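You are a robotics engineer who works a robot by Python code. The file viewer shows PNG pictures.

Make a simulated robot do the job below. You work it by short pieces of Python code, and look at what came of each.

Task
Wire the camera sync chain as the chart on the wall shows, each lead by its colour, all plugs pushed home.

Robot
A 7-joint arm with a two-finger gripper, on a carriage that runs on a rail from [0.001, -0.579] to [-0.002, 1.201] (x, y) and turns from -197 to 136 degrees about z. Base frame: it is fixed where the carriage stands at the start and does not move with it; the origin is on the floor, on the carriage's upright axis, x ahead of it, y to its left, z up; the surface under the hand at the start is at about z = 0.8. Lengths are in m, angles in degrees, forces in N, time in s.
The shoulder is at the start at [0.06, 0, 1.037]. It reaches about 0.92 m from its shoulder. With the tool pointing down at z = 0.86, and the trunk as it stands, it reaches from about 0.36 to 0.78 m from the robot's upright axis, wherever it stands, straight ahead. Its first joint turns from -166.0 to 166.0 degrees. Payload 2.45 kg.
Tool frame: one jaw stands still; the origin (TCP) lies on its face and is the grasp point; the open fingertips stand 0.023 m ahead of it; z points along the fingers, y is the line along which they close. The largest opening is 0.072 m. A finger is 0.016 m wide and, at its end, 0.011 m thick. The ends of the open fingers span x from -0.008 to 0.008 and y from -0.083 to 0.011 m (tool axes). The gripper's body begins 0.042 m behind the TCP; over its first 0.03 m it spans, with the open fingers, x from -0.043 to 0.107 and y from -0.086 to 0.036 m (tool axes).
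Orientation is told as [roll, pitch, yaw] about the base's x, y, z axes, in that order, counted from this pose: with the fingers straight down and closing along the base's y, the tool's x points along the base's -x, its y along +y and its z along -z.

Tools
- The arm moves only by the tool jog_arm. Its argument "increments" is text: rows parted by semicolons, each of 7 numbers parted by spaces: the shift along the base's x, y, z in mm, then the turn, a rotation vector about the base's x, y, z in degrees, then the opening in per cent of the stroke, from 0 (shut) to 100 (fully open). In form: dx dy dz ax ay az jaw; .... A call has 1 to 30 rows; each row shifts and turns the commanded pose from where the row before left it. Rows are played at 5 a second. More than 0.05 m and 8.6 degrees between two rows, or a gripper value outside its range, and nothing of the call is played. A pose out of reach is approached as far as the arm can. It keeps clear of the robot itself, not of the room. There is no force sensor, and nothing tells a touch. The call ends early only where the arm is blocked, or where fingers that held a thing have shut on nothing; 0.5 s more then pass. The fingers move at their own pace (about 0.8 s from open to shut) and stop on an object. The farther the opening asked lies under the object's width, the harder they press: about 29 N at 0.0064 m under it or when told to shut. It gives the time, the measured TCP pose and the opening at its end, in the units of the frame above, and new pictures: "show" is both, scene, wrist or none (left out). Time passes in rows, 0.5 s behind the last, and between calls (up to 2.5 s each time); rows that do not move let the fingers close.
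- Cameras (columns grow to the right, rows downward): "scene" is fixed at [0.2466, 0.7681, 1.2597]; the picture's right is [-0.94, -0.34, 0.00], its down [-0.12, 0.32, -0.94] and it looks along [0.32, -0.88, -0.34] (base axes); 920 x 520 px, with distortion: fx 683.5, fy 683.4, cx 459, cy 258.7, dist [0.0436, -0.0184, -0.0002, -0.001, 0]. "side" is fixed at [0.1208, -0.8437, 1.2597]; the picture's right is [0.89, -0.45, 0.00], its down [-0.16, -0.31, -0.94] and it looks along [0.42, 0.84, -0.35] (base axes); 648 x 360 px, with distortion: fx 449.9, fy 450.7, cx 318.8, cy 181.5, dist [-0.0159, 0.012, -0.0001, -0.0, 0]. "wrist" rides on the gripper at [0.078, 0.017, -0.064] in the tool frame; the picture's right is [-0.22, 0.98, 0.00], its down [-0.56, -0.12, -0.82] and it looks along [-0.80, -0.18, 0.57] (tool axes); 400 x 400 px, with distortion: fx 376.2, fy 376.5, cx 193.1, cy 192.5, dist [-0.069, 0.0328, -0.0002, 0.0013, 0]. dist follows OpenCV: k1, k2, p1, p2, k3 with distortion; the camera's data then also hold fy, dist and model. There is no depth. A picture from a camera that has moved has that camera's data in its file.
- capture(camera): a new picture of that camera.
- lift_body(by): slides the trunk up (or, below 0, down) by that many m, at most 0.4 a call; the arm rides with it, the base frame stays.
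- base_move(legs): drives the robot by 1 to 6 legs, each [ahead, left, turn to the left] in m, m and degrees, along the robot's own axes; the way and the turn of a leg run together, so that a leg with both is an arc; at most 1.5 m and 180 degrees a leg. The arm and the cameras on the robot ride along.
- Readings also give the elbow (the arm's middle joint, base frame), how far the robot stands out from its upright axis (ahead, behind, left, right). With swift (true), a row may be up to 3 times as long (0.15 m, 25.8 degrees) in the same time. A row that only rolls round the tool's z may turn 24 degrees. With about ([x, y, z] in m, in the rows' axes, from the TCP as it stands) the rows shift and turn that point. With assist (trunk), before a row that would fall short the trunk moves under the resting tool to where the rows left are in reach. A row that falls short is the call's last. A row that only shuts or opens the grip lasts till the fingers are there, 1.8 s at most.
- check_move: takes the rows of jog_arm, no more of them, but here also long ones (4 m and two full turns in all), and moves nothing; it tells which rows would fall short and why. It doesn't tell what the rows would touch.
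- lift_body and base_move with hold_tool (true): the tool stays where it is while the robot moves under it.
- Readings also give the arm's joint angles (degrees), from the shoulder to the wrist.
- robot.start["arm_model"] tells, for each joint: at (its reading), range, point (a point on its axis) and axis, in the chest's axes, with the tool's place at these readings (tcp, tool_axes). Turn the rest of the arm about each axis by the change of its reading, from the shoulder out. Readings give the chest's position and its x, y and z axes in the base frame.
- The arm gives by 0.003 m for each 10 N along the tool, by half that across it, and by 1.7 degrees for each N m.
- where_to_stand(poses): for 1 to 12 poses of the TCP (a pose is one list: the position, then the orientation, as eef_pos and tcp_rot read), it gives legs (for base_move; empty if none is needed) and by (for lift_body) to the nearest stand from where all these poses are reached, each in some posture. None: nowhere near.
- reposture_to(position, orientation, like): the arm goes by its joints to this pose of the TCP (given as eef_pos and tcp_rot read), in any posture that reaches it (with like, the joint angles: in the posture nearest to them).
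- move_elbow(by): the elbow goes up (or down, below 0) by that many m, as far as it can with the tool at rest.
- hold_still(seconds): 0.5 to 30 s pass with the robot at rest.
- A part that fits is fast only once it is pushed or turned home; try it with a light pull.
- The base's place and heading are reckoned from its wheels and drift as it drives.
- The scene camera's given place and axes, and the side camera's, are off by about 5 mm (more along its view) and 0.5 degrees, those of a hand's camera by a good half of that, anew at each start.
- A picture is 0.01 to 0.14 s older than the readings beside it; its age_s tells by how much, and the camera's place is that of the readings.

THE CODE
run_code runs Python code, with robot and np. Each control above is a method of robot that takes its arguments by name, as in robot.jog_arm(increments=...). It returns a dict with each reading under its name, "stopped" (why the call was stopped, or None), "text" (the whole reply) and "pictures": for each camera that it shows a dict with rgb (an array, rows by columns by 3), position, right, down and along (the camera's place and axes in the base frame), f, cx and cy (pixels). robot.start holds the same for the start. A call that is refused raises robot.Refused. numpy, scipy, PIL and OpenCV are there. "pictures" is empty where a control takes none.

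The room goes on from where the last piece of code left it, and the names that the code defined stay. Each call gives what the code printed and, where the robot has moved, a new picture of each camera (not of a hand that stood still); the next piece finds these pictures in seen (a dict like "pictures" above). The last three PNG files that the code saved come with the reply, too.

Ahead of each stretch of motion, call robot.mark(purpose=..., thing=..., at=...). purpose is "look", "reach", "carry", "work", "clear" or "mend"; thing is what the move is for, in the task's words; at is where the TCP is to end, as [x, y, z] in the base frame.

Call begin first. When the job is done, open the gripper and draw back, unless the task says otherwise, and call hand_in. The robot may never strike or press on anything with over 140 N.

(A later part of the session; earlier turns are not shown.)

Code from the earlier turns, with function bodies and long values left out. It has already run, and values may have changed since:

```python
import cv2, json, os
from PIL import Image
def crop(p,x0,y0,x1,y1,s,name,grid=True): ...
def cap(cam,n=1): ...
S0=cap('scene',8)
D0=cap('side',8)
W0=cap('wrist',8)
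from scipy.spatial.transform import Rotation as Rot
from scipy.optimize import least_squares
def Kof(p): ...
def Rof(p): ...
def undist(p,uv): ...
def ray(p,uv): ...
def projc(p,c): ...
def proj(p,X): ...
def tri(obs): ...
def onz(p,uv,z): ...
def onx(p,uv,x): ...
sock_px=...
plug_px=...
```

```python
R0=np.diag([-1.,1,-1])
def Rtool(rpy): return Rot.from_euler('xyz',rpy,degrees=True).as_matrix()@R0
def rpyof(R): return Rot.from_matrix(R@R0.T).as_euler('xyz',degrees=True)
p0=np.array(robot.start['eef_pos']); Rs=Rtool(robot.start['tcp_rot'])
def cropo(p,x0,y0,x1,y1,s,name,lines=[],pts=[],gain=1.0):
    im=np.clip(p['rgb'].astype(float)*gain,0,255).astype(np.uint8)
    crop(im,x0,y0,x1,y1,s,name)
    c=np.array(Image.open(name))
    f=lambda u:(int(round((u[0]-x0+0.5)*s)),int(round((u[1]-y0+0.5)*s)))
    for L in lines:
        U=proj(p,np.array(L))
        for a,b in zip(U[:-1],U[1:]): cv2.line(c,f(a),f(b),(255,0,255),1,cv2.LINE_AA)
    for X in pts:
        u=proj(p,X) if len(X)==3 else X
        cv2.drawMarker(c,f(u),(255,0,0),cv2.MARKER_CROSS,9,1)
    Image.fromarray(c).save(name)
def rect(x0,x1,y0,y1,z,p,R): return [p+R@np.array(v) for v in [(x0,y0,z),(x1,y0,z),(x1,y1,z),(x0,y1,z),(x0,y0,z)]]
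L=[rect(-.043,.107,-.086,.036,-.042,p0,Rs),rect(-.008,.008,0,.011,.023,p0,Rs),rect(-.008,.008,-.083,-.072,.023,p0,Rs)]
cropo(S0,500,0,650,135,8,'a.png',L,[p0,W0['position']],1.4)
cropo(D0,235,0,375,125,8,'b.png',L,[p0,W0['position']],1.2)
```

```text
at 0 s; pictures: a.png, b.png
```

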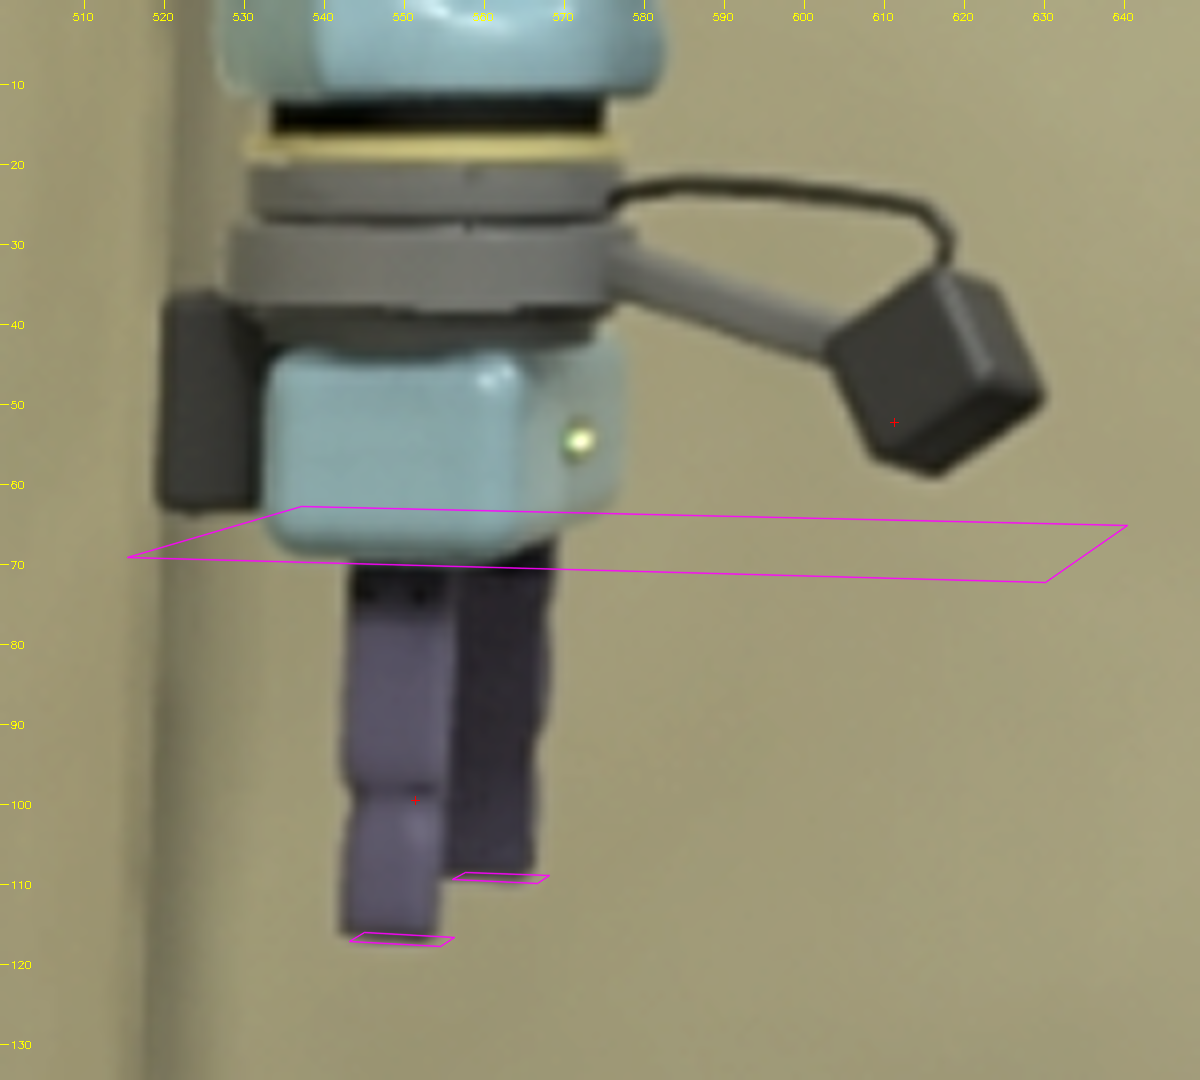

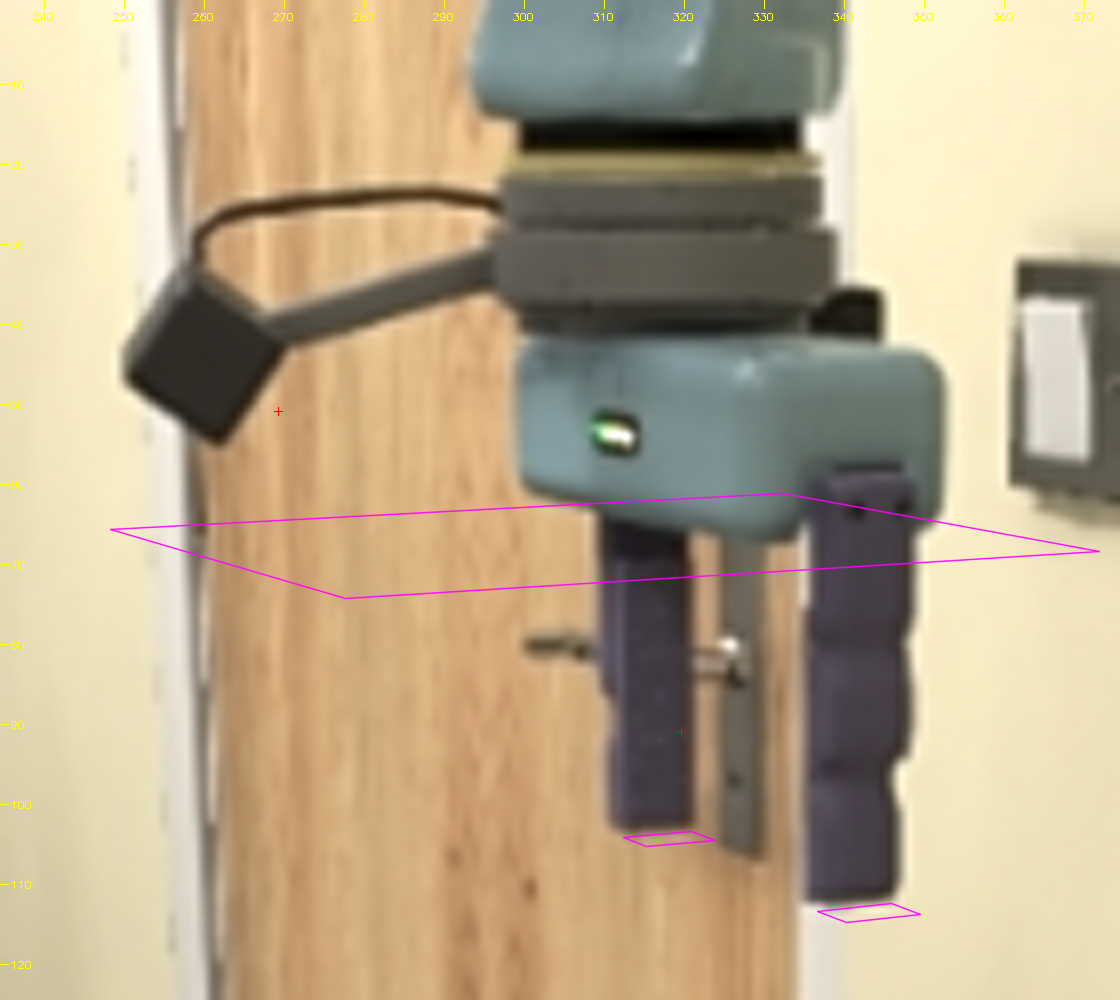

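```python
def boxlines(x0,x1,y0,y1,z0,z1,p,R):
    Ls=[rect(x0,x1,y0,y1,z0,p,R),rect(x0,x1,y0,y1,z1,p,R)]
    for x in (x0,x1):
        for y in (y0,y1): Ls.append([p+R@np.array((x,y,z)) for z in np.linspace(z0,z1,6)])
    return Ls
cropo(W0,150,60,290,320,5,'a.png',boxlines(-.008,.008,0,.011,-.02,.023,p0,Rs),[p0],1.4)
print('cam in tool',Rs.T@(W0['position']-p0)); print(Rs.T@Rof(W0))
AM=robot.start['arm_model']
def fk(q,chest=np.array([0,0,1.0375]),allpts=False):
    R=np.eye(3); t=np.zeros(3); pts=[]
    for i in range(7):
        a=np.array(AM['axis'][i]); a=a/np.linalg.norm(a); c=np.array(AM['point'][i])
        pts.append(R@c+t+chest)
        Ri=Rot.from_rotvec(a*np.radians(q[i]-AM['at'][i])).as_matrix()
        t=t+R@(c-Ri@c); R=R@Ri
    out=(R@np.array(AM['tcp'])+t+chest, R@np.array(AM['tool_axes']).T)
    return out+(np.array(pts),) if allpts else out
def ik(p,R,q0,chest=np.array([0,0,1.0375])):
    q=np.array(q0,float)
    for it in range(60):
        pp,RR=fk(q,chest); e=np.r_[p-pp,Rot.from_matrix(R@RR.T).as_rotvec()*0.3]
        if np.linalg.norm(e)<1e-5: break
        J=np.zeros((6,7))
        for i in range(7):
            d=q.copy(); d[i]+=0.01; p2,R2=fk(d,chest); J[:,i]=np.r_[p2-pp,Rot.from_matrix(R2@RR.T).as_rotvec()*0.3]/0.01
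        dq=np.linalg.pinv(J)@e; q+=dq*min(1,10/np.abs(dq).max())
    return q,np.linalg.norm(e)
def Rz(a): return Rot.from_euler('z',a,degrees=True).as_matrix()
def Ry(a): return Rot.from_euler('y',a,degrees=True).as_matrix()
def Rn(head,tilt=25): return Rz(head)@Ry(-tilt)@R0          # camera behind plug
def Rr(head,tilt=40): return Rz(head)@Ry(-tilt)@Rz(180)@R0  # camera over plug
print(Rn(0),Rr(0))
def track(way,q0):
    q=np.array(q0,float); p,R=fk(q)
    for (p1,R1) in way:
        rv=Rot.from_matrix(R1@R.T).as_rotvec()
        for s in np.linspace(0,1,16)[1:]:
            q,e=ik(p+(np.array(p1)-p)*s,Rot.from_rotvec(rv*s).as_matrix()@R,q)
        p,R=np.array(p1),R1
        print(np.round(p,3),np.round(q,0),round(e,4),'elbow',fk(q,allpts=True)[2][3].round(2))
q0=robot.start['joint angles']
track([([.657,.105,.825],Rr(85)),([.66,-.02,.86],Rr(0))],q0)
print()
track([([.652,-.345,.828],Rn(-90)),([.67,-.2,.862],Rn(0)),([.6,-.17,.83],Rn(-90)),([.67,.14,.862],Rn(0)),([.585,.21,.83],Rn(90)),([.67,.23,.862],Rn(0)),([.40,.15,.83],Rn(90)),([.67,.07,.862],Rn(0)),([.44,-.3,.83],Rn(-90))],q0)
```

```text
cam in tool [ 0.0788  0.0159 -0.0645]
[[-0.2191 -0.5608 -0.7984]
 [ 0.9757 -0.1263 -0.1791]
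 [-0.0004 -0.8183  0.5748]]
[[-0.9063  0.      0.4226]
 [ 0.      1.      0.    ]
 [-0.4226  0.     -0.9063]] [[ 0.766  -0.      0.6428]
 [-0.     -1.      0.    ]
 [ 0.6428 -0.     -0.766 ]]
[0.657 0.105 0.825] [-15.  63. -27.  85.  56.  78.  19.] 0.0 elbow [0.43 0.08 1.19]
[ 0.66 -0.02  0.86] [-28.  57. -44. 110. 120.  41.  59.] 0.0 elbow [0.39 0.15 1.23]

[ 0.652 -0.345  0.828] [  1.  76. -54.  67.  27.  52.  31.] 0.0 elbow [ 0.46 -0.04  1.12]
[ 0.67  -0.2    0.862] [ 23.  52.   5.  91.  16.  17. -45.] 0.0 elbow [ 0.37 -0.13  1.26]
[ 0.6  -0.17  0.83] [-24.  70. -57.  96.  38.  43.  34.] 0.0 elbow [0.43 0.13 1.16]
[0.67  0.14  0.862] [-26.  51. -18.  95.  28.  14. -15.] 0.0 elbow [0.37 0.14 1.26]
[0.585 0.21  0.83 ] [  7.  57.  32.  97. -13.  29. -82.] 0.0 elbow [ 0.42 -0.02  1.23]
[0.67  0.23  0.862] [-39.  56. -26.  88.  26.  22.  -6.] 0.0 elbow [0.35 0.21 1.24]
[0.4  0.15 0.83] [ 15.  47.  34. 136. -18.  -3. -62.] 0.0 elbow [ 0.37 -0.06  1.29]
[0.67  0.07  0.862] [-15.  49. -11.  99.  25.  11. -20.] 0.0 elbow [0.38 0.08 1.28]
[ 0.44 -0.3   0.83] [  3.  52. -36. 119.  53.   8.  10.] 0.0 elbow [ 0.4  -0.04  1.26]
at 0 s; pictures: a.png
```

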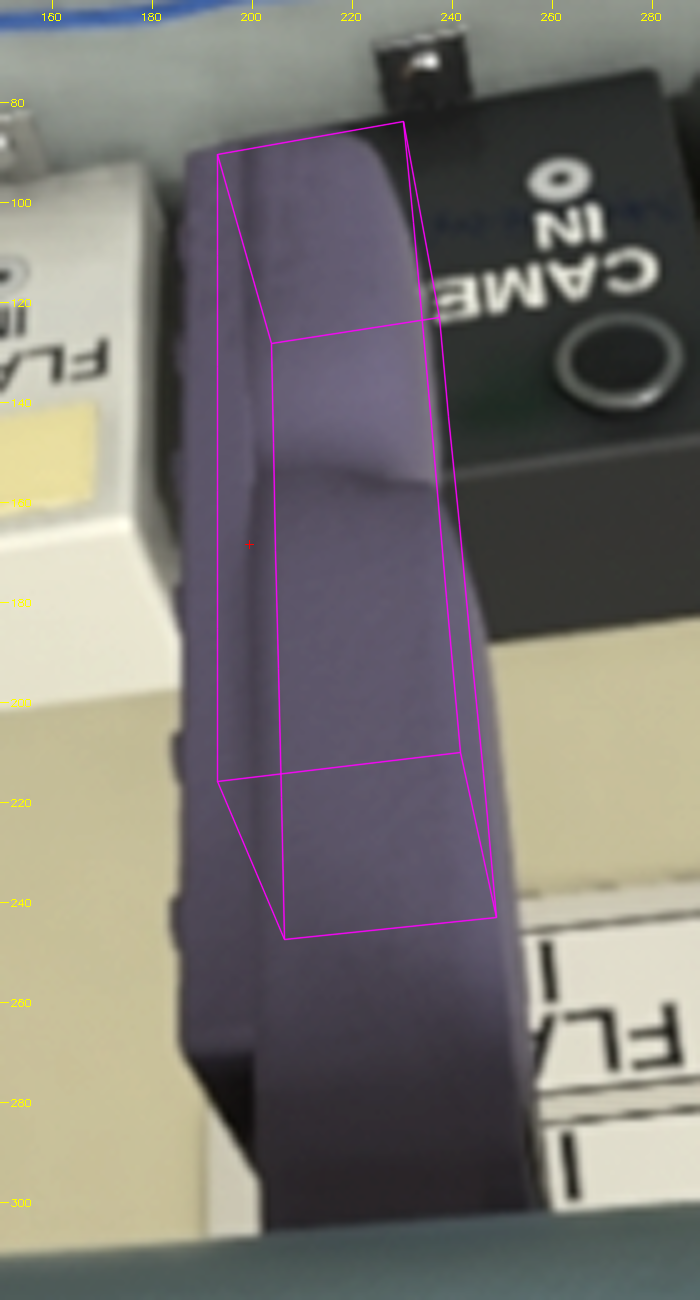

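```python
from scipy.interpolate import PchipInterpolator
CMD={'p':p0.copy(),'R':Rs.copy(),'j':100.}
LOG=[]; VIEWS={}
def mkrows(way,vmax=0.04,amax=7.5,minrows=2,ease=(True,True)):
    # way: list of (p,R,jaw); smooth path through the waypoints
    ps=[CMD['p']]+[np.array(w[0],float) for w in way]; Rl=[CMD['R']]+[w[1] for w in way]; js=[CMD['j']]+[w[2] for w in way]
    rvs=[Rot.from_matrix(b@a.T).as_rotvec() for a,b in zip(Rl[:-1],Rl[1:])]
    d=[max(np.linalg.norm(b-a)/(w[3] if len(w)>3 else vmax),np.degrees(np.linalg.norm(r))/amax,1e-3) for a,b,r,w in zip(ps[:-1],ps[1:],rvs,way)]
    s=np.r_[0,np.cumsum(d)]; f=PchipInterpolator(s,np.array(ps)); n=max(minrows,int(np.ceil(s[-1])))
    while True:
        v=np.ones(n)
        for i in range(n):
            if ease[0]: v[i]=min(v[i],(i+0.7)/2.5)
            if ease[1]: v[i]=min(v[i],(n-1-i+0.7)/2.5)
        if v.sum()<s[-1]: n+=1; continue
        ss=np.cumsum(v)/v.sum()*s[-1]; rows=[]; pp,RR=ps[0],Rl[0]; poses=[]
        for u in ss:
            k=min(np.searchsorted(s,u,side='right')-1,len(d)-1); a=min(1,(u-s[k])/d[k])
            p=f(min(u,s[-1])); R=Rot.from_rotvec(rvs[k]*a).as_matrix()@Rl[k]; j=js[k]+(js[k+1]-js[k])*a
            rows.append(np.r_[(p-pp)*1000,np.degrees(Rot.from_matrix(R@RR.T).as_rotvec()),j]); pp,RR=p,R; poses.append((p,R))
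        rows=np.array(rows)
        if np.linalg.norm(rows[:,:3],axis=1).max()<49 and np.linalg.norm(rows[:,3:6],axis=1).max()<8.5: return rows,poses
        n+=1
def txt(rows): return '; '.join(' '.join('%.3f'%x for x in r) for r in rows)
def play(rows):
    global LAST
    assert len(rows)<=30,len(rows)
    r=robot.jog_arm(increments=txt(rows))
    for w in rows:
        CMD['p']=CMD['p']+np.array(w[:3])/1000; CMD['R']=Rot.from_rotvec(np.radians(w[3:6])).as_matrix()@CMD['R']; CMD['j']=w[6]
    LAST=r; LOG.append((dict(CMD),r))
    print('t',r['t'],'rows',len(rows),'stop',r['stopped'],'cmd',CMD['p'],'err mm',((np.array(r['eef_pos'])-CMD['p'])*1000).round(1),'rot err',np.degrees(Rot.from_matrix(Rtool(r['tcp_rot'])@CMD['R'].T).as_rotvec()).round(2),'open',r['opening'],'q',r['joint angles'])
    if r['stopped']: print(r['text'])
    return r
def go(way,**k): return play(mkrows(way,**k)[0])
def chk(way,**k):
    rows=mkrows(way,**k)[0]; r=robot.check_move(increments=txt(rows)); print(len(rows),r['text']); return r
def view(name,n=4,fixed=True):
    v={'w':cap('wrist',n),'cmd':dict(CMD),'r':LAST}
    if fixed: v['s']=cap('scene',n); v['d']=cap('side',n)
    VIEWS[name]=v
    Rt=Rtool(LAST['tcp_rot'])
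    print(name,'cam in tool(read)',Rt.T@(v['w']['position']-np.array(LAST['eef_pos'])),'(cmd)',CMD['R'].T@(v['w']['position']-CMD['p']))
    return v
LAST=robot.start
VIEWS['v0']={'w':W0,'s':S0,'d':D0,'cmd':dict(CMD),'r':robot.start}
w1=([.497,-.065,1.03],Rn(25,9),80); w2=([.538,.055,.94],Rn(54,18),60); w3=([.579,.165,.875],Rn(87,25),48)
chk([w1,w2,w3])
robot.mark(purpose='reach',thing='green lead, left plug',at=[.582,.208,.83])
go([w1],ease=(True,False)); view('v1')
go([w2],ease=(False,False)); view('v2')
crop(VIEWS['v1']['w'],0,0,400,400,3,'a.png');crop(VIEWS['v2']['w'],0,0,400,400,3,'b.png')
```

```text
15 every row is in reach
t 1.7 rows 6 stop None cmd [ 0.497 -0.065  1.03 ] err mm [-1.6 -1.6 -0.5] rot err [ 0.01  0.22 -0.18] open 0.0582 q [-4.7, 18.8, -18.9, 117.0, 6.2, 46.0, -63.2]
v1 cam in tool(read) [ 0.0788  0.0177 -0.0651] (cmd) [ 0.0807  0.0171 -0.0652]
t 3.3 rows 5 stop None cmd [0.538 0.055 0.94 ] err mm [ 2.   0.3 -0.4] rot err [0.03 0.21 0.16] open 0.0425 q [1.9, 31.1, 4.0, 116.6, 23.2, 28.6, -86.9]
v2 cam in tool(read) [ 0.0781  0.0172 -0.0653] (cmd) [ 0.0768  0.0154 -0.0647]
at 3 s; pictures: scene, wrist, side, a.png, b.png
```

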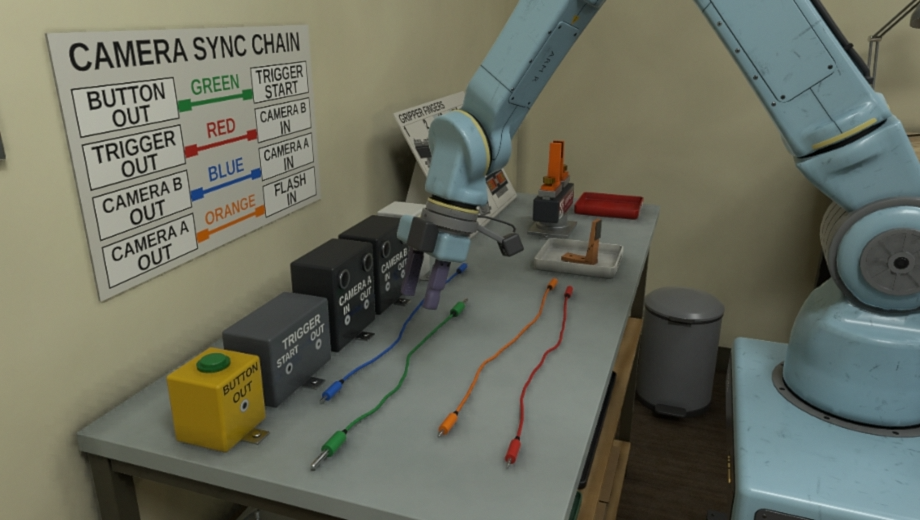

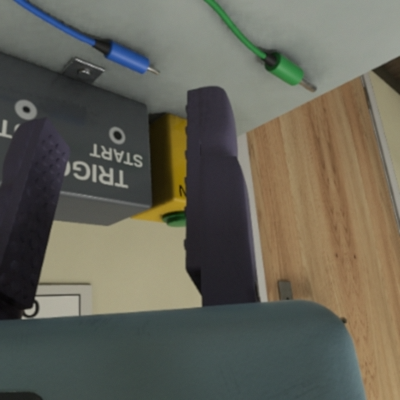

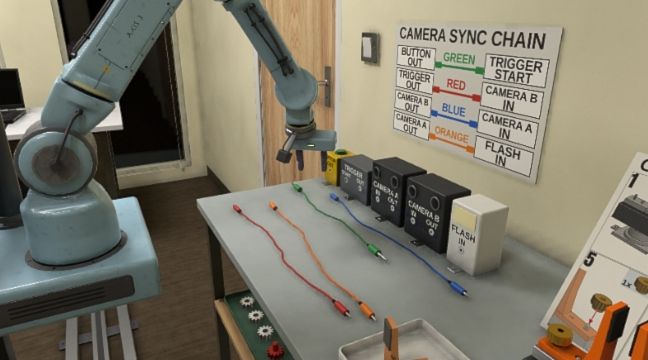

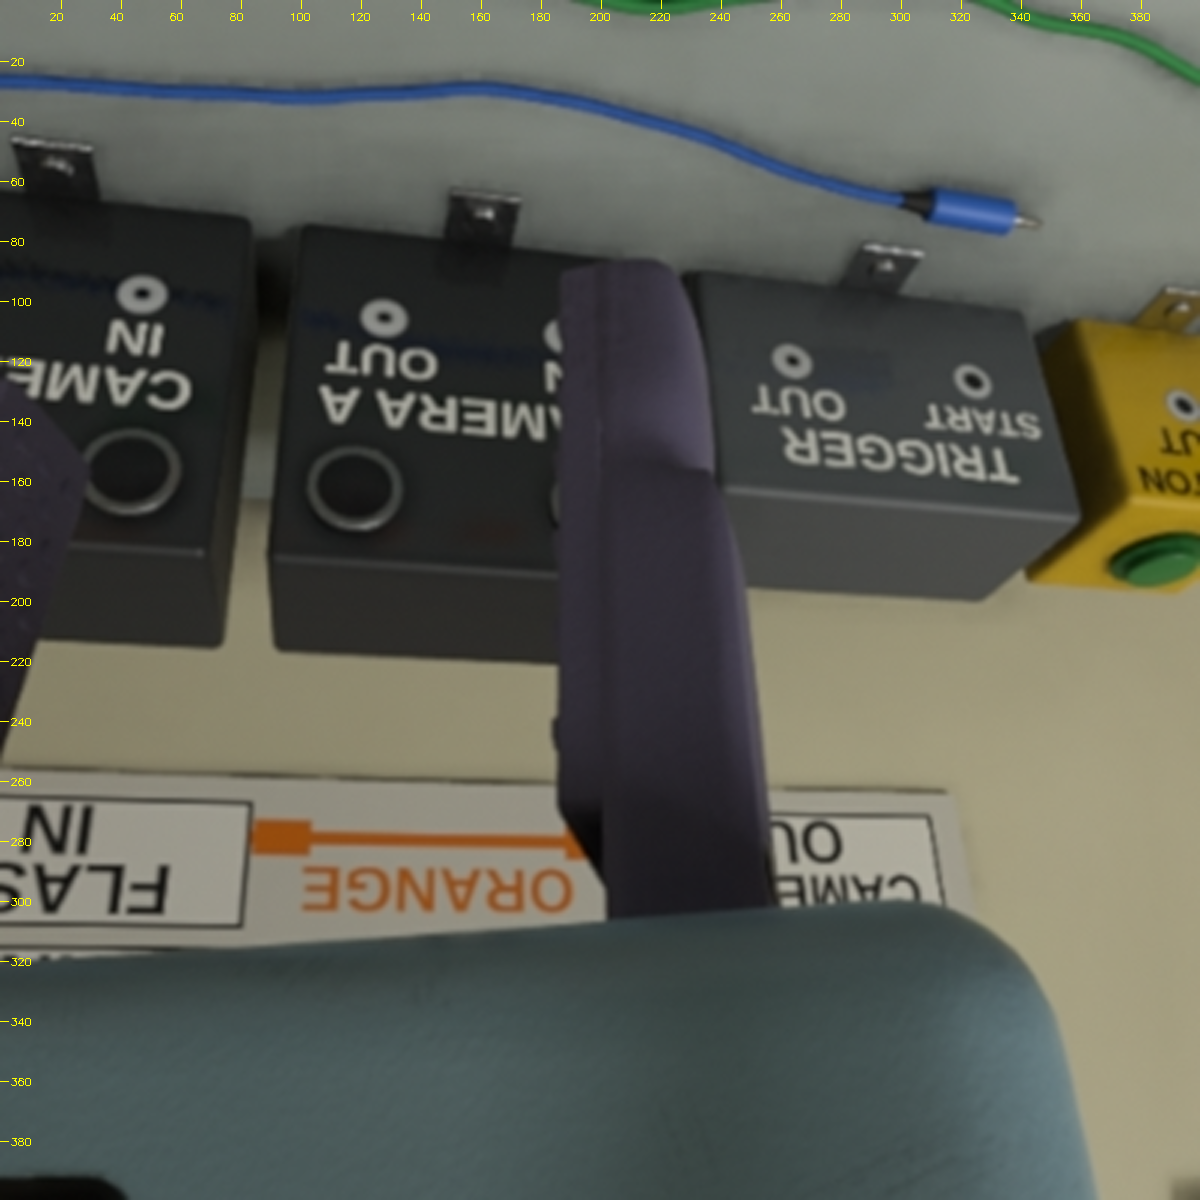

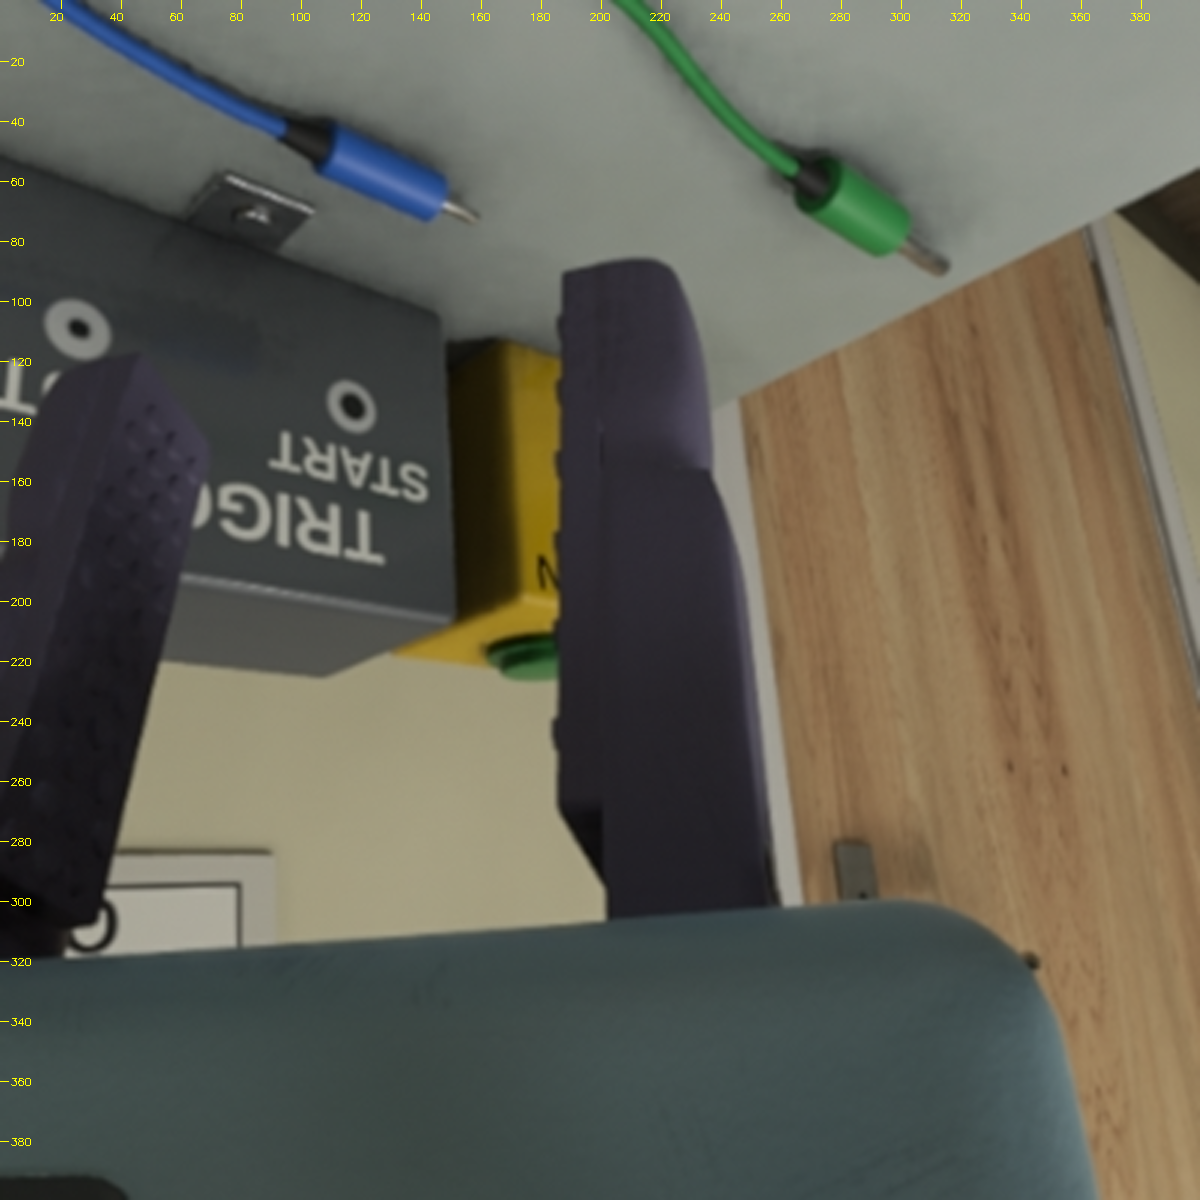

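```python
from scipy.ndimage import gaussian_filter
def fitring(p,uv,xs=0.70,ro=0.0075,ri=0.002,mask=None,show=False):
    # fits ring (plane x=xs) to picture; returns pixel of the centre, radii
    X=onx(p,uv,xs); g=p['rgbf']
    th=np.linspace(0,2*np.pi,40); U=proj(p,X+0.0105*np.c_[0*th,np.cos(th),np.sin(th)])
    H,W=g.shape[:2]
    x0,y0=np.maximum(np.floor(U.min(0)).astype(int)-3,0); x1,y1=np.minimum(np.ceil(U.max(0)).astype(int)+4,[W,H])
    ss=3; xx,yy=np.meshgrid((np.arange((x1-x0)*ss)+.5)/ss-.5+x0,(np.arange((y1-y0)*ss)+.5)/ss-.5+y0)
    d=undist(p,np.c_[xx.ravel(),yy.ravel()])@Rof(p).T; o=np.array(p['position']); Q=o+d*((xs-o[0])/d[:,0])[:,None]
    Y=(Q[:,1]-X[1]).reshape(xx.shape)*1000; Z=(Q[:,2]-X[2]).reshape(xx.shape)*1000
    pix=np.linalg.norm(X-o)/p['f']*1000/ss
    dn=lambda a:a.reshape(y1-y0,ss,x1-x0,ss).mean((1,3))
    m=(np.hypot(dn(Y),dn(Z))<10.5)&(dn(Z)<9)
    if mask is not None: m&=mask[y0:y1,x0:x1]
    I=g[y0:y1,x0:x1][m]
    def res(a):
        r=np.hypot(Y-a[0],Z-a[1]); B=[np.ones(m.sum())]
        for rr in a[2:4]: B.append(dn(gaussian_filter(0.5+0.5*np.tanh((rr-r)/pix),abs(a[4])*ss))[m])
        B=np.array(B).T; c=np.linalg.lstsq(B,I,rcond=None)[0]
        return np.r_[(B@c-I).ravel(),(a[3]-ri*1000)*10]
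    s=least_squares(res,[0,0,ro*1000,ri*1000,0.7],diff_step=None,x_scale=1,method='trf')
    a=s.x; return proj(p,X+np.array([0,a[0],a[1]])/1000),a[2:].round(2),np.sqrt(np.mean(s.fun**2)).round(1)
OBS={}  # (view,cam,name)->uv
def addsock(vn,c,k,uv,**kw):
    u,a,e=fitring(VIEWS[vn][c],uv,ri=0.0035 if k in('BO','TS') else 0.002,**kw); OBS[(vn,c,k)]=u; print(vn,c,k,np.round(uv,1),u.round(2),a,e)
for k,v in sock_px.items():
    for c,uv in zip('sdw',v):
        if uv: addsock('v0',c,k,uv)
for k,uv in {'BI':(47,97.5),'AO':(127.7,105.3),'TO':(263.6,119.7),'TS':(323.7,126.5),'BO':(394.3,134.5)}.items(): addsock('v1','w',k,uv)
for k,uv in {'TO':(25.5,109),'TS':(116.7,135)}.items(): addsock('v2','w',k,uv)
for n,v in VIEWS.items():
    r=v['r']; pf,Rf=fk(r['joint angles'])
    print(n,'fk',pf,'read',r['eef_pos'],'cam',v['w']['position'],'cam in fk',Rf.T@(v['w']['position']-pf),r['chest position'],r['robot x, y, heading'])
    print(np.degrees(Rot.from_matrix(Rf.T@Rof(v['w'])).as_rotvec()),np.degrees(Rot.from_matrix(Rtool(r['tcp_rot']).T@Rof(v['w'])).as_rotvec()),np.degrees(Rot.from_matrix(v['cmd']['R'].T@Rof(v['w'])).as_rotvec()))
print(seen['wrist']['position'],seen['wrist']['along'],VIEWS['v2']['w']['along'],cap('wrist')['position'])
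print(LAST['text'])
```

```text
v0 s BO [243.9 404.6] [244.19 405.06] [7.04 3.6  0.57] 5.9
v0 d BO [329.6 169.5] [329.58 169.66] [6.85 3.77 0.5 ] 3.7
v0 s TS [288.6 367.8] [288.81 367.9 ] [7.23 3.57 0.49] 5.8
v0 d TS [345.6 179.2] [345.74 179.43] [5.1  5.   0.79] 9.5
v0 s TO [317.8 343.6] [318.11 343.5 ] [7.19 2.53 0.56] 4.8
v0 d TO [359.6 188.1] [359.52 187.85] [7.3  1.72 0.61] 6.9
v0 s AI [346.8 319.6] [346.99 319.47] [7.34 2.59 0.56] 4.2
v0 d AI [377.3 198.8] [377.15 198.62] [7.4  2.17 0.4 ] 3.8
v0 w AI [375.   76.4] [375.2   76.39] [7.55 2.42 0.73] 3.9
v0 s AO [365.9 303.6] [366.03 303.61] [7.4  2.55 0.6 ] 5.4
v0 d AO [392.  207.7] [391.93 207.66] [7.16 2.6  0.32] 7.1
v0 w AO [323.6  85. ] [323.57  84.97] [7.55 2.39 0.74] 4.1
v0 s BI [387.2 285.8] [387.25 285.94] [7.49 2.19 0.65] 4.2
v0 d BI [412.4 220.2] [412.4  220.18] [7.47 2.58 0.48] 6.9
v0 w BI [261.6  95.6] [261.48  95.44] [7.59 2.37 0.74] 3.7
v0 s BOu [402.3 273.2] [402.49 273.25] [7.32 2.55 0.54] 2.9
v0 d BOu [430.9 231.4] [430.86 231.46] [7.14 3.07 0.49] 8.2
v0 s FI [422.  257.2] [422.02 257.41] [8.85 2.65 0.21] 2.4
v0 d FI [460.3 249.6] [460.44 249.66] [8.65 2.32 0.1 ] 6.5
v0 w FI [150.  114.8] [149.8  114.77] [8.7  2.34 0.46] 3.2
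v1 w BI [47.  97.5] [46.97 97.66] [7.43 2.3  0.75] 4.6
v1 w AO [127.7 105.3] [127.61 105.54] [7.45 2.28 0.75] 3.5
v1 w TO [263.6 119.7] [263.62 119.95] [7.27 2.39 0.69] 3.9
v1 w TS [323.7 126.5] [323.89 126.7 ] [7.38 3.64 0.7 ] 4.4
v1 w BO [394.3 134.5] [394.17 134.81] [7.42 3.45 0.67] 5.9
v2 w TO [ 25.5 109. ] [ 25.66 109.24] [7.16 2.36 0.82] 4.7
v2 w TS [116.7 135. ] [116.98 135.06] [7.18 3.74 0.77] 4.1
v0 fk [ 0.4563 -0.1864  1.1431] read [0.4559, -0.1851, 1.1431] cam [ 0.377  -0.1693  1.2075] cam in fk [ 0.0793  0.0171 -0.0645] [-0.0003, 0.0005, 1.0375] [0.0005, 0.0026, 0.1]
[-39.1218 -48.7408  93.6547] [-39.0166 -48.7168  93.7924] [-39.0166 -48.7168  93.7924]
v1 fk [ 0.4959 -0.0661  1.0303] read [0.4954, -0.0666, 1.0295] cam [ 0.4083 -0.0875  1.0818] cam in fk [ 0.0795  0.0175 -0.0645] [-0.0006, 0.0005, 1.0376] [0.0005, 0.0026, 0.1]
[-39.0781 -48.7872  93.62  ] [-39.1174 -48.8078  93.6053] [-38.9272 -48.7029  93.8616]
v2 fk [0.5398 0.0549 0.9393] read [0.54, 0.0553, 0.9396] cam [ 0.4709 -0.0112  0.9778] cam in fk [ 0.0777  0.0172 -0.0653] [-0.0001, 0.0005, 1.0375] [0.0005, 0.0026, 0.1]
[-39.1345 -48.8628  93.4783] [-39.1046 -48.8046  93.669 ] [-39.2092 -48.5115  93.7269]
[ 0.4709 -0.0112  0.9778] [ 0.6927  0.6558 -0.3001] [ 0.6927  0.6558 -0.3001] [ 0.4709 -0.0112  0.9778]
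t: 3.3
eef_pos: [0.54, 0.0553, 0.9396]
tcp_rot: [0.2, -17.9, 54.1]
opening: 0.0425
joint angles: [1.9, 31.1, 4.0, 116.6, 23.2, 28.6, -86.9]
elbow: [0.302, -0.0052, 1.364]
joints allow a turn about the tool's z of: [360.0, -160.0]
trunk travel left (down, up): [-0.52, 0.07]
robot x, y, heading: [0.0005, 0.0026, 0.1]
stands out: [0.608, 0.228, 1.411, 0.789]
chest position: [-0.0001, 0.0005, 1.0375]
chest axes: [[1.0, 0.0, -0.0002], [0.0, 1.0, 0.0], [0.0002, 0.0, 1.0]]
at 3 s; pictures: none, as the robot has not moved
```

```python
CN=np.array([0.0784,0.0170,-0.0644])
RN=Rot.from_matrix([Rtool(v['r']['tcp_rot']).T@Rof(v['w']) for v in VIEWS.values()]).mean().as_matrix()
def toolest(v):
    r=v['r']; pf,Rf=fk(r['joint angles'],np.array(r['chest position']))
    Rc=Rof(v['w'])@RN.T; R=Rot.from_matrix([Rf,Rc,Rtool(r['tcp_rot'])]).mean().as_matrix()
    return (pf+np.array(r['eef_pos'])+v['w']['position']-R@CN)/3,R
def rv(a): return Rot.from_rotvec(np.radians(a)).as_matrix()
def setcam(p,pos,R):
    q=dict(p); q['position']=pos; q['right'],q['down'],q['along']=R.T; return q
SN=['BO','TS','TO','AI','AO','BI','BOu','FI']
PTS={k:tri([(S0,OBS[('v0','s',k)]),(D0,OBS[('v0','d',k)])])[0] for k in SN}
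TOBS=[('v2','w',(0.008,0.0003,0.023),(187.3,90.3),1.2),('v2','w',(0.008,-0.0432,0.023),(46,116.8),1.5),('v2','w',(-0.008,-0.0432,0.023),(70,147),1.5),
      ('v1','w',(-0.008,-0.058,0.023),(29.5,155),1.5),
      ('v0','s',(0,0.0055,0.023),(548.3,116.4),0.7),('v0','s',(0,-0.0775,0.023),(560.6,109),1),('v0','d',(0,0.0055,0.023),(316,102.4),0.7),('v0','d',(0,-0.0775,0.023),(341,111.5),0.7)]
CAL={}
def BA(verbose=True):
    vn=sorted({k[0] for k in OBS if k[1]=='w'}|{t[0] for t in TOBS}); pn=sorted({k[2] for k in OBS}); T0={n:toolest(VIEWS[n]) for n in vn}
    Rs0,Rd0=Rof(S0),Rof(D0)
    def unpack(x):
        c={'wp':CN+x[0:3]/1000,'wR':rv(x[3:6])@RN,'s':(S0['position']+x[6:9]/1000,rv(x[9:12])@Rs0),'d':(D0['position']+x[12:15]/1000,rv(x[15:18])@Rd0)}
        i=21; c['T']={}
        for n in vn: c['T'][n]=(T0[n][0]+x[i:i+3]/1000,rv(x[i+3:i+6])@T0[n][1]); i+=6
        c['P']={}
        for n in pn: c['P'][n]=PTS[n]+x[i:i+3]/1000; i+=3
        return c
    def cp(c,n,k):
        if k=='w': p,R=c['T'][n]; return p+R@c['wp'],R@c['wR'],W0
        return c[k]+({'s':S0,'d':D0}[k],)
    def res(x,pr=False):
        c=unpack(x); r=[x[0:3]/2,x[3:6]/0.25,x[6:9]/5,x[9:12]/0.4,x[12:15]/5,x[15:18]/0.4,[x[20]/3]]; i=21
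        for n in vn:
            r+=[x[i:i+3]/0.35,x[i+3:i+6]/0.06]
            if pr: print(n,x[i:i+6].round(2))
            i+=6
        for (n,k,q),uv in OBS.items():
            o,R,p=cp(c,n,k); e=projc(p,(c['P'][q]-o)@R)[0]-uv; r.append(e/(0.12 if q in SN else 0.5))
            if pr and np.abs(e).max()>0.3: print(n,k,q,e.round(2))
        for n,k,X,uv,sg in TOBS:
            o,R,p=cp(c,n,k); tp,tR=c['T'][n]; e=projc(p,(tp+tR@np.array(X)-o)@R)[0]-uv; r.append(e/sg)
            if pr: print('tool',n,k,e.round(2))
        for q in SN:
            X=c['P'][q]*1000; r.append([(X[0]-700-x[18]-x[20]*X[1]/1000)/0.2,(X[2]-844-x[19])/0.15])
        return np.concatenate(r)
    s=least_squares(res,np.zeros(21+6*len(vn)+3*len(pn)),loss='soft_l1',f_scale=2)
    sd=np.sqrt(np.diag(np.linalg.inv(s.jac.T@s.jac)))
    CAL.update(unpack(s.x))
    print('cost',s.cost,'wrist',s.x[:6].round(2),sd[:6].round(2),'scene',s.x[6:12].round(2),'side',s.x[12:18].round(2),'line',s.x[18:21].round(2),sd[18:21].round(2))
    if verbose: res(s.x,True)
    print({q:CAL['P'][q].round(4).tolist() for q in SN})
def tool(n): return CAL['T'][n] if n in CAL['T'] else toolest(VIEWS[n])
def C(n,k):
    if k=='w': p,R=tool(n); return setcam(VIEWS[n]['w'],p+R@CAL['wp'],R@CAL['wR'])
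    return setcam(VIEWS[n][k],*CAL[k])
BA()
```

```text
cost 12.957232722522686 wrist [-2.99  0.59  3.01 -0.2   0.05  0.1 ] [0.51 0.56 0.6  0.1  0.12 0.12] scene [-2.    3.11  1.75  0.1   0.02 -0.04] side [ 2.12  0.26 -0.97 -0.2   0.04 -0.12] line [ 1.44 -3.27 -2.87] [1.13 0.9  1.9 ]
v0 [ 0.15  0.01  0.03  0.01 -0.03 -0.03]
v1 [-0.22  0.01 -0.14 -0.    0.04 -0.  ]
v2 [ 0.07 -0.03  0.1  -0.01 -0.01  0.  ]
tool v2 w [-2.41 -1.07]
tool v2 w [ 0.4  -1.33]
tool v2 w [1.02 2.52]
tool v1 w [2.96 1.1 ]
tool v0 s [ 0.06 -0.02]
tool v0 s [ 0.19 -0.31]
tool v0 d [ 0.17 -0.04]
tool v0 d [0.02 0.12]
{'BO': [0.7007, 0.2219, 0.8407], 'TS': [0.7011, 0.1321, 0.8407], 'TO': [0.7013, 0.0622, 0.8407], 'AI': [0.7015, -0.0175, 0.8408], 'AO': [0.7017, -0.0775, 0.8407], 'BI': [0.7019, -0.1523, 0.8408], 'BOu': [0.7021, -0.2123, 0.8408], 'FI': [0.7021, -0.297, 0.8407]}
at 3 s; pictures: none, as the robot has not moved
```

```python
from scipy.ndimage import map_coordinates
from scipy.spatial import ConvexHull
TOBS=[(n,k,(np.sign(X[0])*0.0072 if k=='w' else X[0],X[1],X[2]),uv,sg) for n,k,X,uv,sg in TOBS]
BA(False)
def axis(h,pt): h,pt=np.radians([h,pt]); return np.array([np.cos(h)*np.cos(pt),np.sin(h)*np.cos(pt),np.sin(pt)])
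def circ(c,a,r,n=48):
    u=np.cross(a,[0,0,1.]); u/=np.linalg.norm(u); w=np.cross(a,u); th=np.linspace(0,2*np.pi,n+1)
    return c+r*(np.outer(np.cos(th),u)+np.outer(np.sin(th),w))
def hullpx(p,c,a,r,L):
    U=proj(p,np.r_[circ(c-a*L/2,a,r)[:-1],circ(c+a*L/2,a,r)[:-1]]); return U,ConvexHull(U)
def sdist(p,c,a,r,L,E):
    U,h=hullpx(p,c,a,r,L); return (E@h.equations[:,:2].T+h.equations[:,2]).max(1)
def chroma(im,col):
    r,g,b=im[...,0],im[...,1],im[...,2]
    return {'g':g-r,'b':b-r,'o':r-b,'r':r-g}[col]
def edges(p,col,c,a,r,L,rng=3,keep=None):
    U,h=hullpx(p,c,a,r,L); V=U[h.vertices]; V=np.r_[V,V[:1]]; s=np.r_[0,np.cumsum(np.linalg.norm(np.diff(V,axis=0),axis=1))]
    ch=chroma(p['rgbf'],col); out=[]
    for u in np.arange(0,s[-1],1.0):
        k=np.searchsorted(s,u,side='right')-1; t=(V[k+1]-V[k])/(s[k+1]-s[k]); q=V[k]+t*(u-s[k]); n=np.array([t[1],-t[0]])
        if not(3<q[0]<ch.shape[1]-4 and 3<q[1]<ch.shape[0]-4): continue
        ts=np.arange(-rng-1,rng+1.01,0.25); Q=q+np.outer(ts,n); pr=map_coordinates(ch,[Q[:,1],Q[:,0]],order=1)
        g=-np.gradient(gaussian_filter(pr,2)); i=4+np.argmax(g[4:-4])
        if g[i]<1.5 or i in(4,len(ts)-5): continue
        dd=0.5*(g[i-1]-g[i+1])/(g[i-1]-2*g[i]+g[i+1]); e=q+n*(ts[i]+dd*0.25)
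        if keep is None or keep(e): out.append(e)
    return np.array(out).reshape(-1,2)
def fitplug(cams,col,x0,sig,keeps=None,rngs=(5,3,2,2)):
    # x: mm,mm,mm,heading,pitch,r,L
    x0=np.array(x0,float); x=x0.copy(); un=lambda x:(x[:3]/1000,axis(x[3],x[4]),x[5]/1000,x[6]/1000)
    for rng in rngs:
        Es=[edges(p,col,*un(x),rng=rng if p['rgb'].shape[0]==400 else min(rng,3),keep=None if keeps is None else keeps[i]) for i,p in enumerate(cams)]
        def f(x):
            e=np.concatenate([sdist(p,*un(x),E)/0.5 for p,E in zip(cams,Es) if len(E)])
            return np.r_[np.sign(e)*np.sqrt(np.log1p(e*e)),(x-x0)/np.array(sig)]
        s=least_squares(f,x); x=s.x
    sd=np.sqrt(np.diag(np.linalg.inv(s.jac.T@s.jac)))
    print('fit',x.round(2),'sd',sd.round(2),[(len(E),np.median(np.abs(sdist(p,*un(x),E))).round(2)) for p,E in zip(cams,Es) if len(E)])
    return x
PIN={'g':(.003175,.030),'b':(.00175,.014),'o':(.00175,.014),'r':(.00175,.014)}
def pluglines(x,col):
    c,a,r,L=x[:3]/1000,axis(x[3],x[4]),x[5]/1000,x[6]/1000; pr,pl=PIN[col]
    return [circ(c-a*L/2,a,r),circ(c+a*L/2,a,r),circ(c+a*(L/2+pl),a,pr),[c+a*L/2,c+a*(L/2+pl)]]
def panel(cams,X,name,lines=[],pts=[],half=0.04,size=520,gain=1.25):
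    ims=[]
    for p in cams:
        u=proj(p,np.array(X,float)); h=int(min(half/np.linalg.norm(X-p['position'])*p['f'],170)); H,W=p['rgb'].shape[:2]
        x0=int(np.clip(u[0]-h,0,W-2*h)); y0=int(np.clip(u[1]-h,0,H-2*h))
        cropo(p,x0,y0,x0+2*h,y0+2*h,size/(2*h),'/tmp/t.bmp',lines,pts,gain); ims.append(cv2.resize(np.array(Image.open('/tmp/t.bmp')),(size,size)))
    Image.fromarray(np.hstack(ims)).save(name)
cams=[C('v0','s'),C('v0','d'),C('v2','w')]
X=tri(list(zip(cams,plug_px['gL']+[(284,68.5)])));print(X)
gL=fitplug(cams,'g',np.r_[X[0]*1000,88,0,9,35],[9,9,9,10,5,3,9])
panel(cams,gL[:3]/1000,'a.png',pluglines(gL,'g'),half=.05)
cams=[C('v0','s'),C('v1','w'),C('v2','w'),C('v0','d')]
X=tri(list(zip(cams,[plug_px['bL'][0],(324,70),(127,57)])));print(X)
bL=fitplug(cams,'b',np.r_[X[0]*1000,86,0,7,32],[9,9,9,10,5,3,9])
panel(cams[:3],bL[:3]/1000,'b.png',pluglines(bL,'b'))
```

```text
cost 9.425754408018657 wrist [-3.35  0.45  2.94 -0.23  0.09  0.12] [0.5  0.52 0.57 0.1  0.12 0.12] scene [-1.79  3.71  2.04  0.11  0.02 -0.06] side [ 1.92  0.55 -0.97 -0.19  0.05 -0.16] line [ 1.64 -3.4  -2.29] [1.13 0.89 1.87]
{'BO': [0.701, 0.2221, 0.8406], 'TS': [0.7014, 0.1322, 0.8406], 'TO': [0.7015, 0.0623, 0.8406], 'AI': [0.7017, -0.0174, 0.8406], 'AO': [0.7019, -0.0774, 0.8406], 'BI': [0.7021, -0.1522, 0.8406], 'BOu': [0.7022, -0.2123, 0.8406], 'FI': [0.7022, -0.297, 0.8405]}
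(array([0.595 , 0.2116, 0.8086]), [array([ 0.2, -0.1]), array([0.1, 0.3]), array([0.6, 0.9])])
fit [595.38 211.92 807.86  88.72  -0.66   6.88  29.87] sd [0.13 0.21 0.17 0.69 0.89 0.04 0.47] [(66, np.float64(0.16)), (18, np.float64(0.16)), (85, np.float64(0.08))]
(array([0.6544, 0.1124, 0.8071]), [array([0.3, 0.3]), array([-0.7,  0. ]), array([0.7, 1. ])])
fit [654.22 113.09 807.47  83.38  -5.51   5.56  26.71] sd [0.13 0.1  0.13 0.87 0.85 0.03 0.23] [(56, np.float64(0.18)), (74, np.float64(0.09)), (109, np.float64(0.08)), (23, np.float64(0.11))]
at 3 s; pictures: a.png, b.png
```

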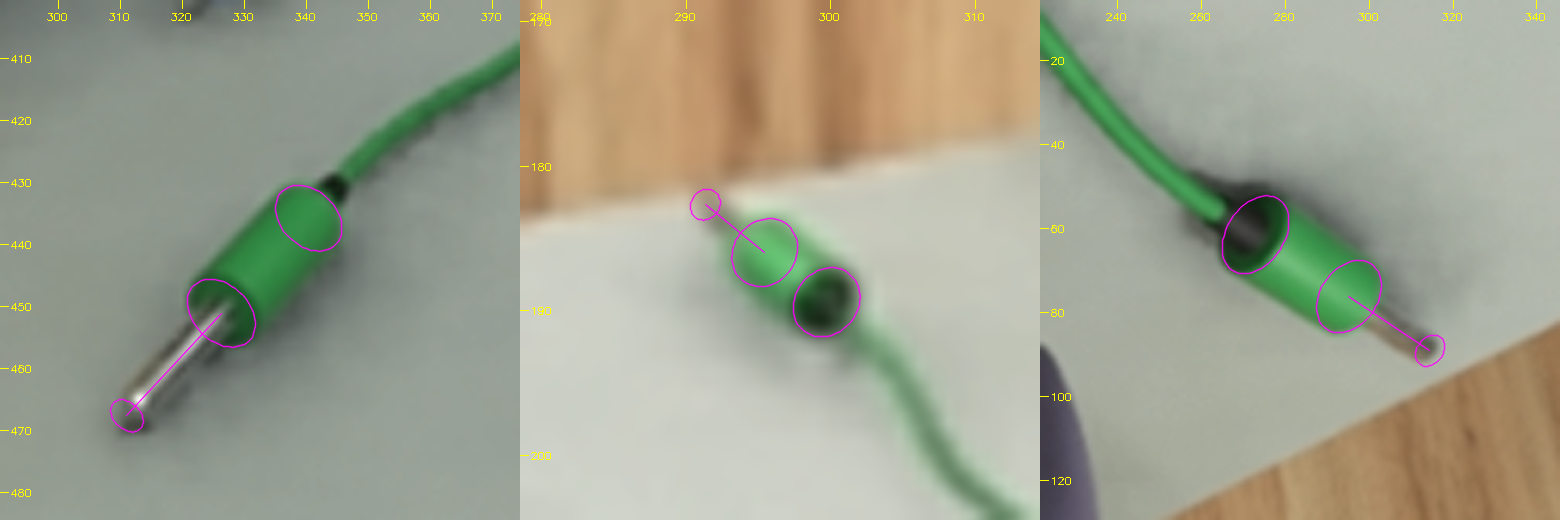

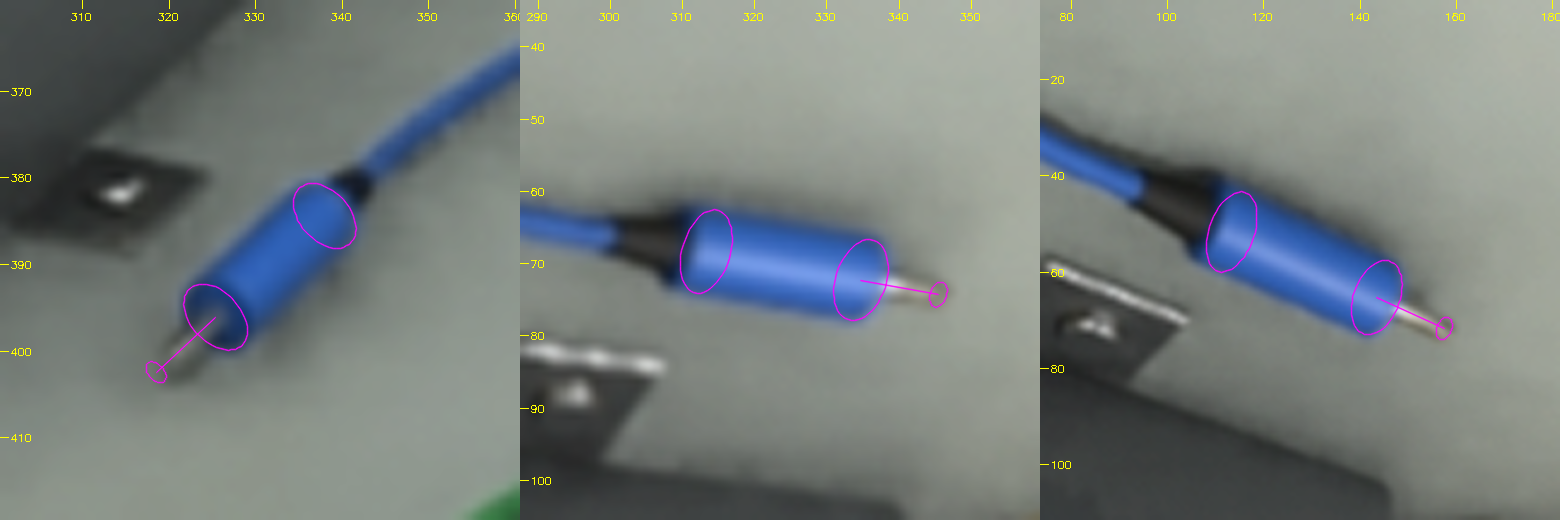

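```python
ZT=0.8007
def grasp_pose(x,tilt=25,back=0.003,gap=0.0003,clear=0.0012,rev=False):
    c=np.array(x[:3])/1000; a=axis(x[3],0); R=(Rr if rev else Rn)(x[3],tilt); t=np.radians(tilt)
    z=ZT+clear+0.023*np.cos(t)+0.008*np.sin(t)
    p=c-a*back-a*(z-c[2])*np.tan(t)+R[:,1]*(x[5]/1000+gap); p[2]=z
    return p,R
gL=np.array([595.4,211,807.9,88.7,0,7.3,32])
pg,Rg=grasp_pose(gL); print(pg)
a=axis(gL[3],0)
go([(pg-a*0.025+Rg[:,1]*0.006+[0,0,0.032],Rg,45)],ease=(False,True)); view('v3')
cams=[C('v3',k) for k in 'sdw']
panel(cams,gL[:3]/1000,'a.png',pluglines(gL,'g')+boxlines(-.0072,.0072,0,.011,0,.023,*tool('v3')),half=.05)
```

```text
[0.5875 0.1997 0.8261]
t 5.0 rows 6 stop None cmd [0.581  0.1748 0.8581] err mm [-1.4 -1.8 -0.9] rot err [-0.1   0.18 -0.22] open 0.0334 q [1.7, 49.3, 17.8, 101.2, 15.5, 32.6, -108.0]
v3 cam in tool(read) [ 0.079   0.0194 -0.0649] (cmd) [ 0.0808  0.021  -0.065 ]
at 5 s; pictures: scene, wrist, side, a.png
```

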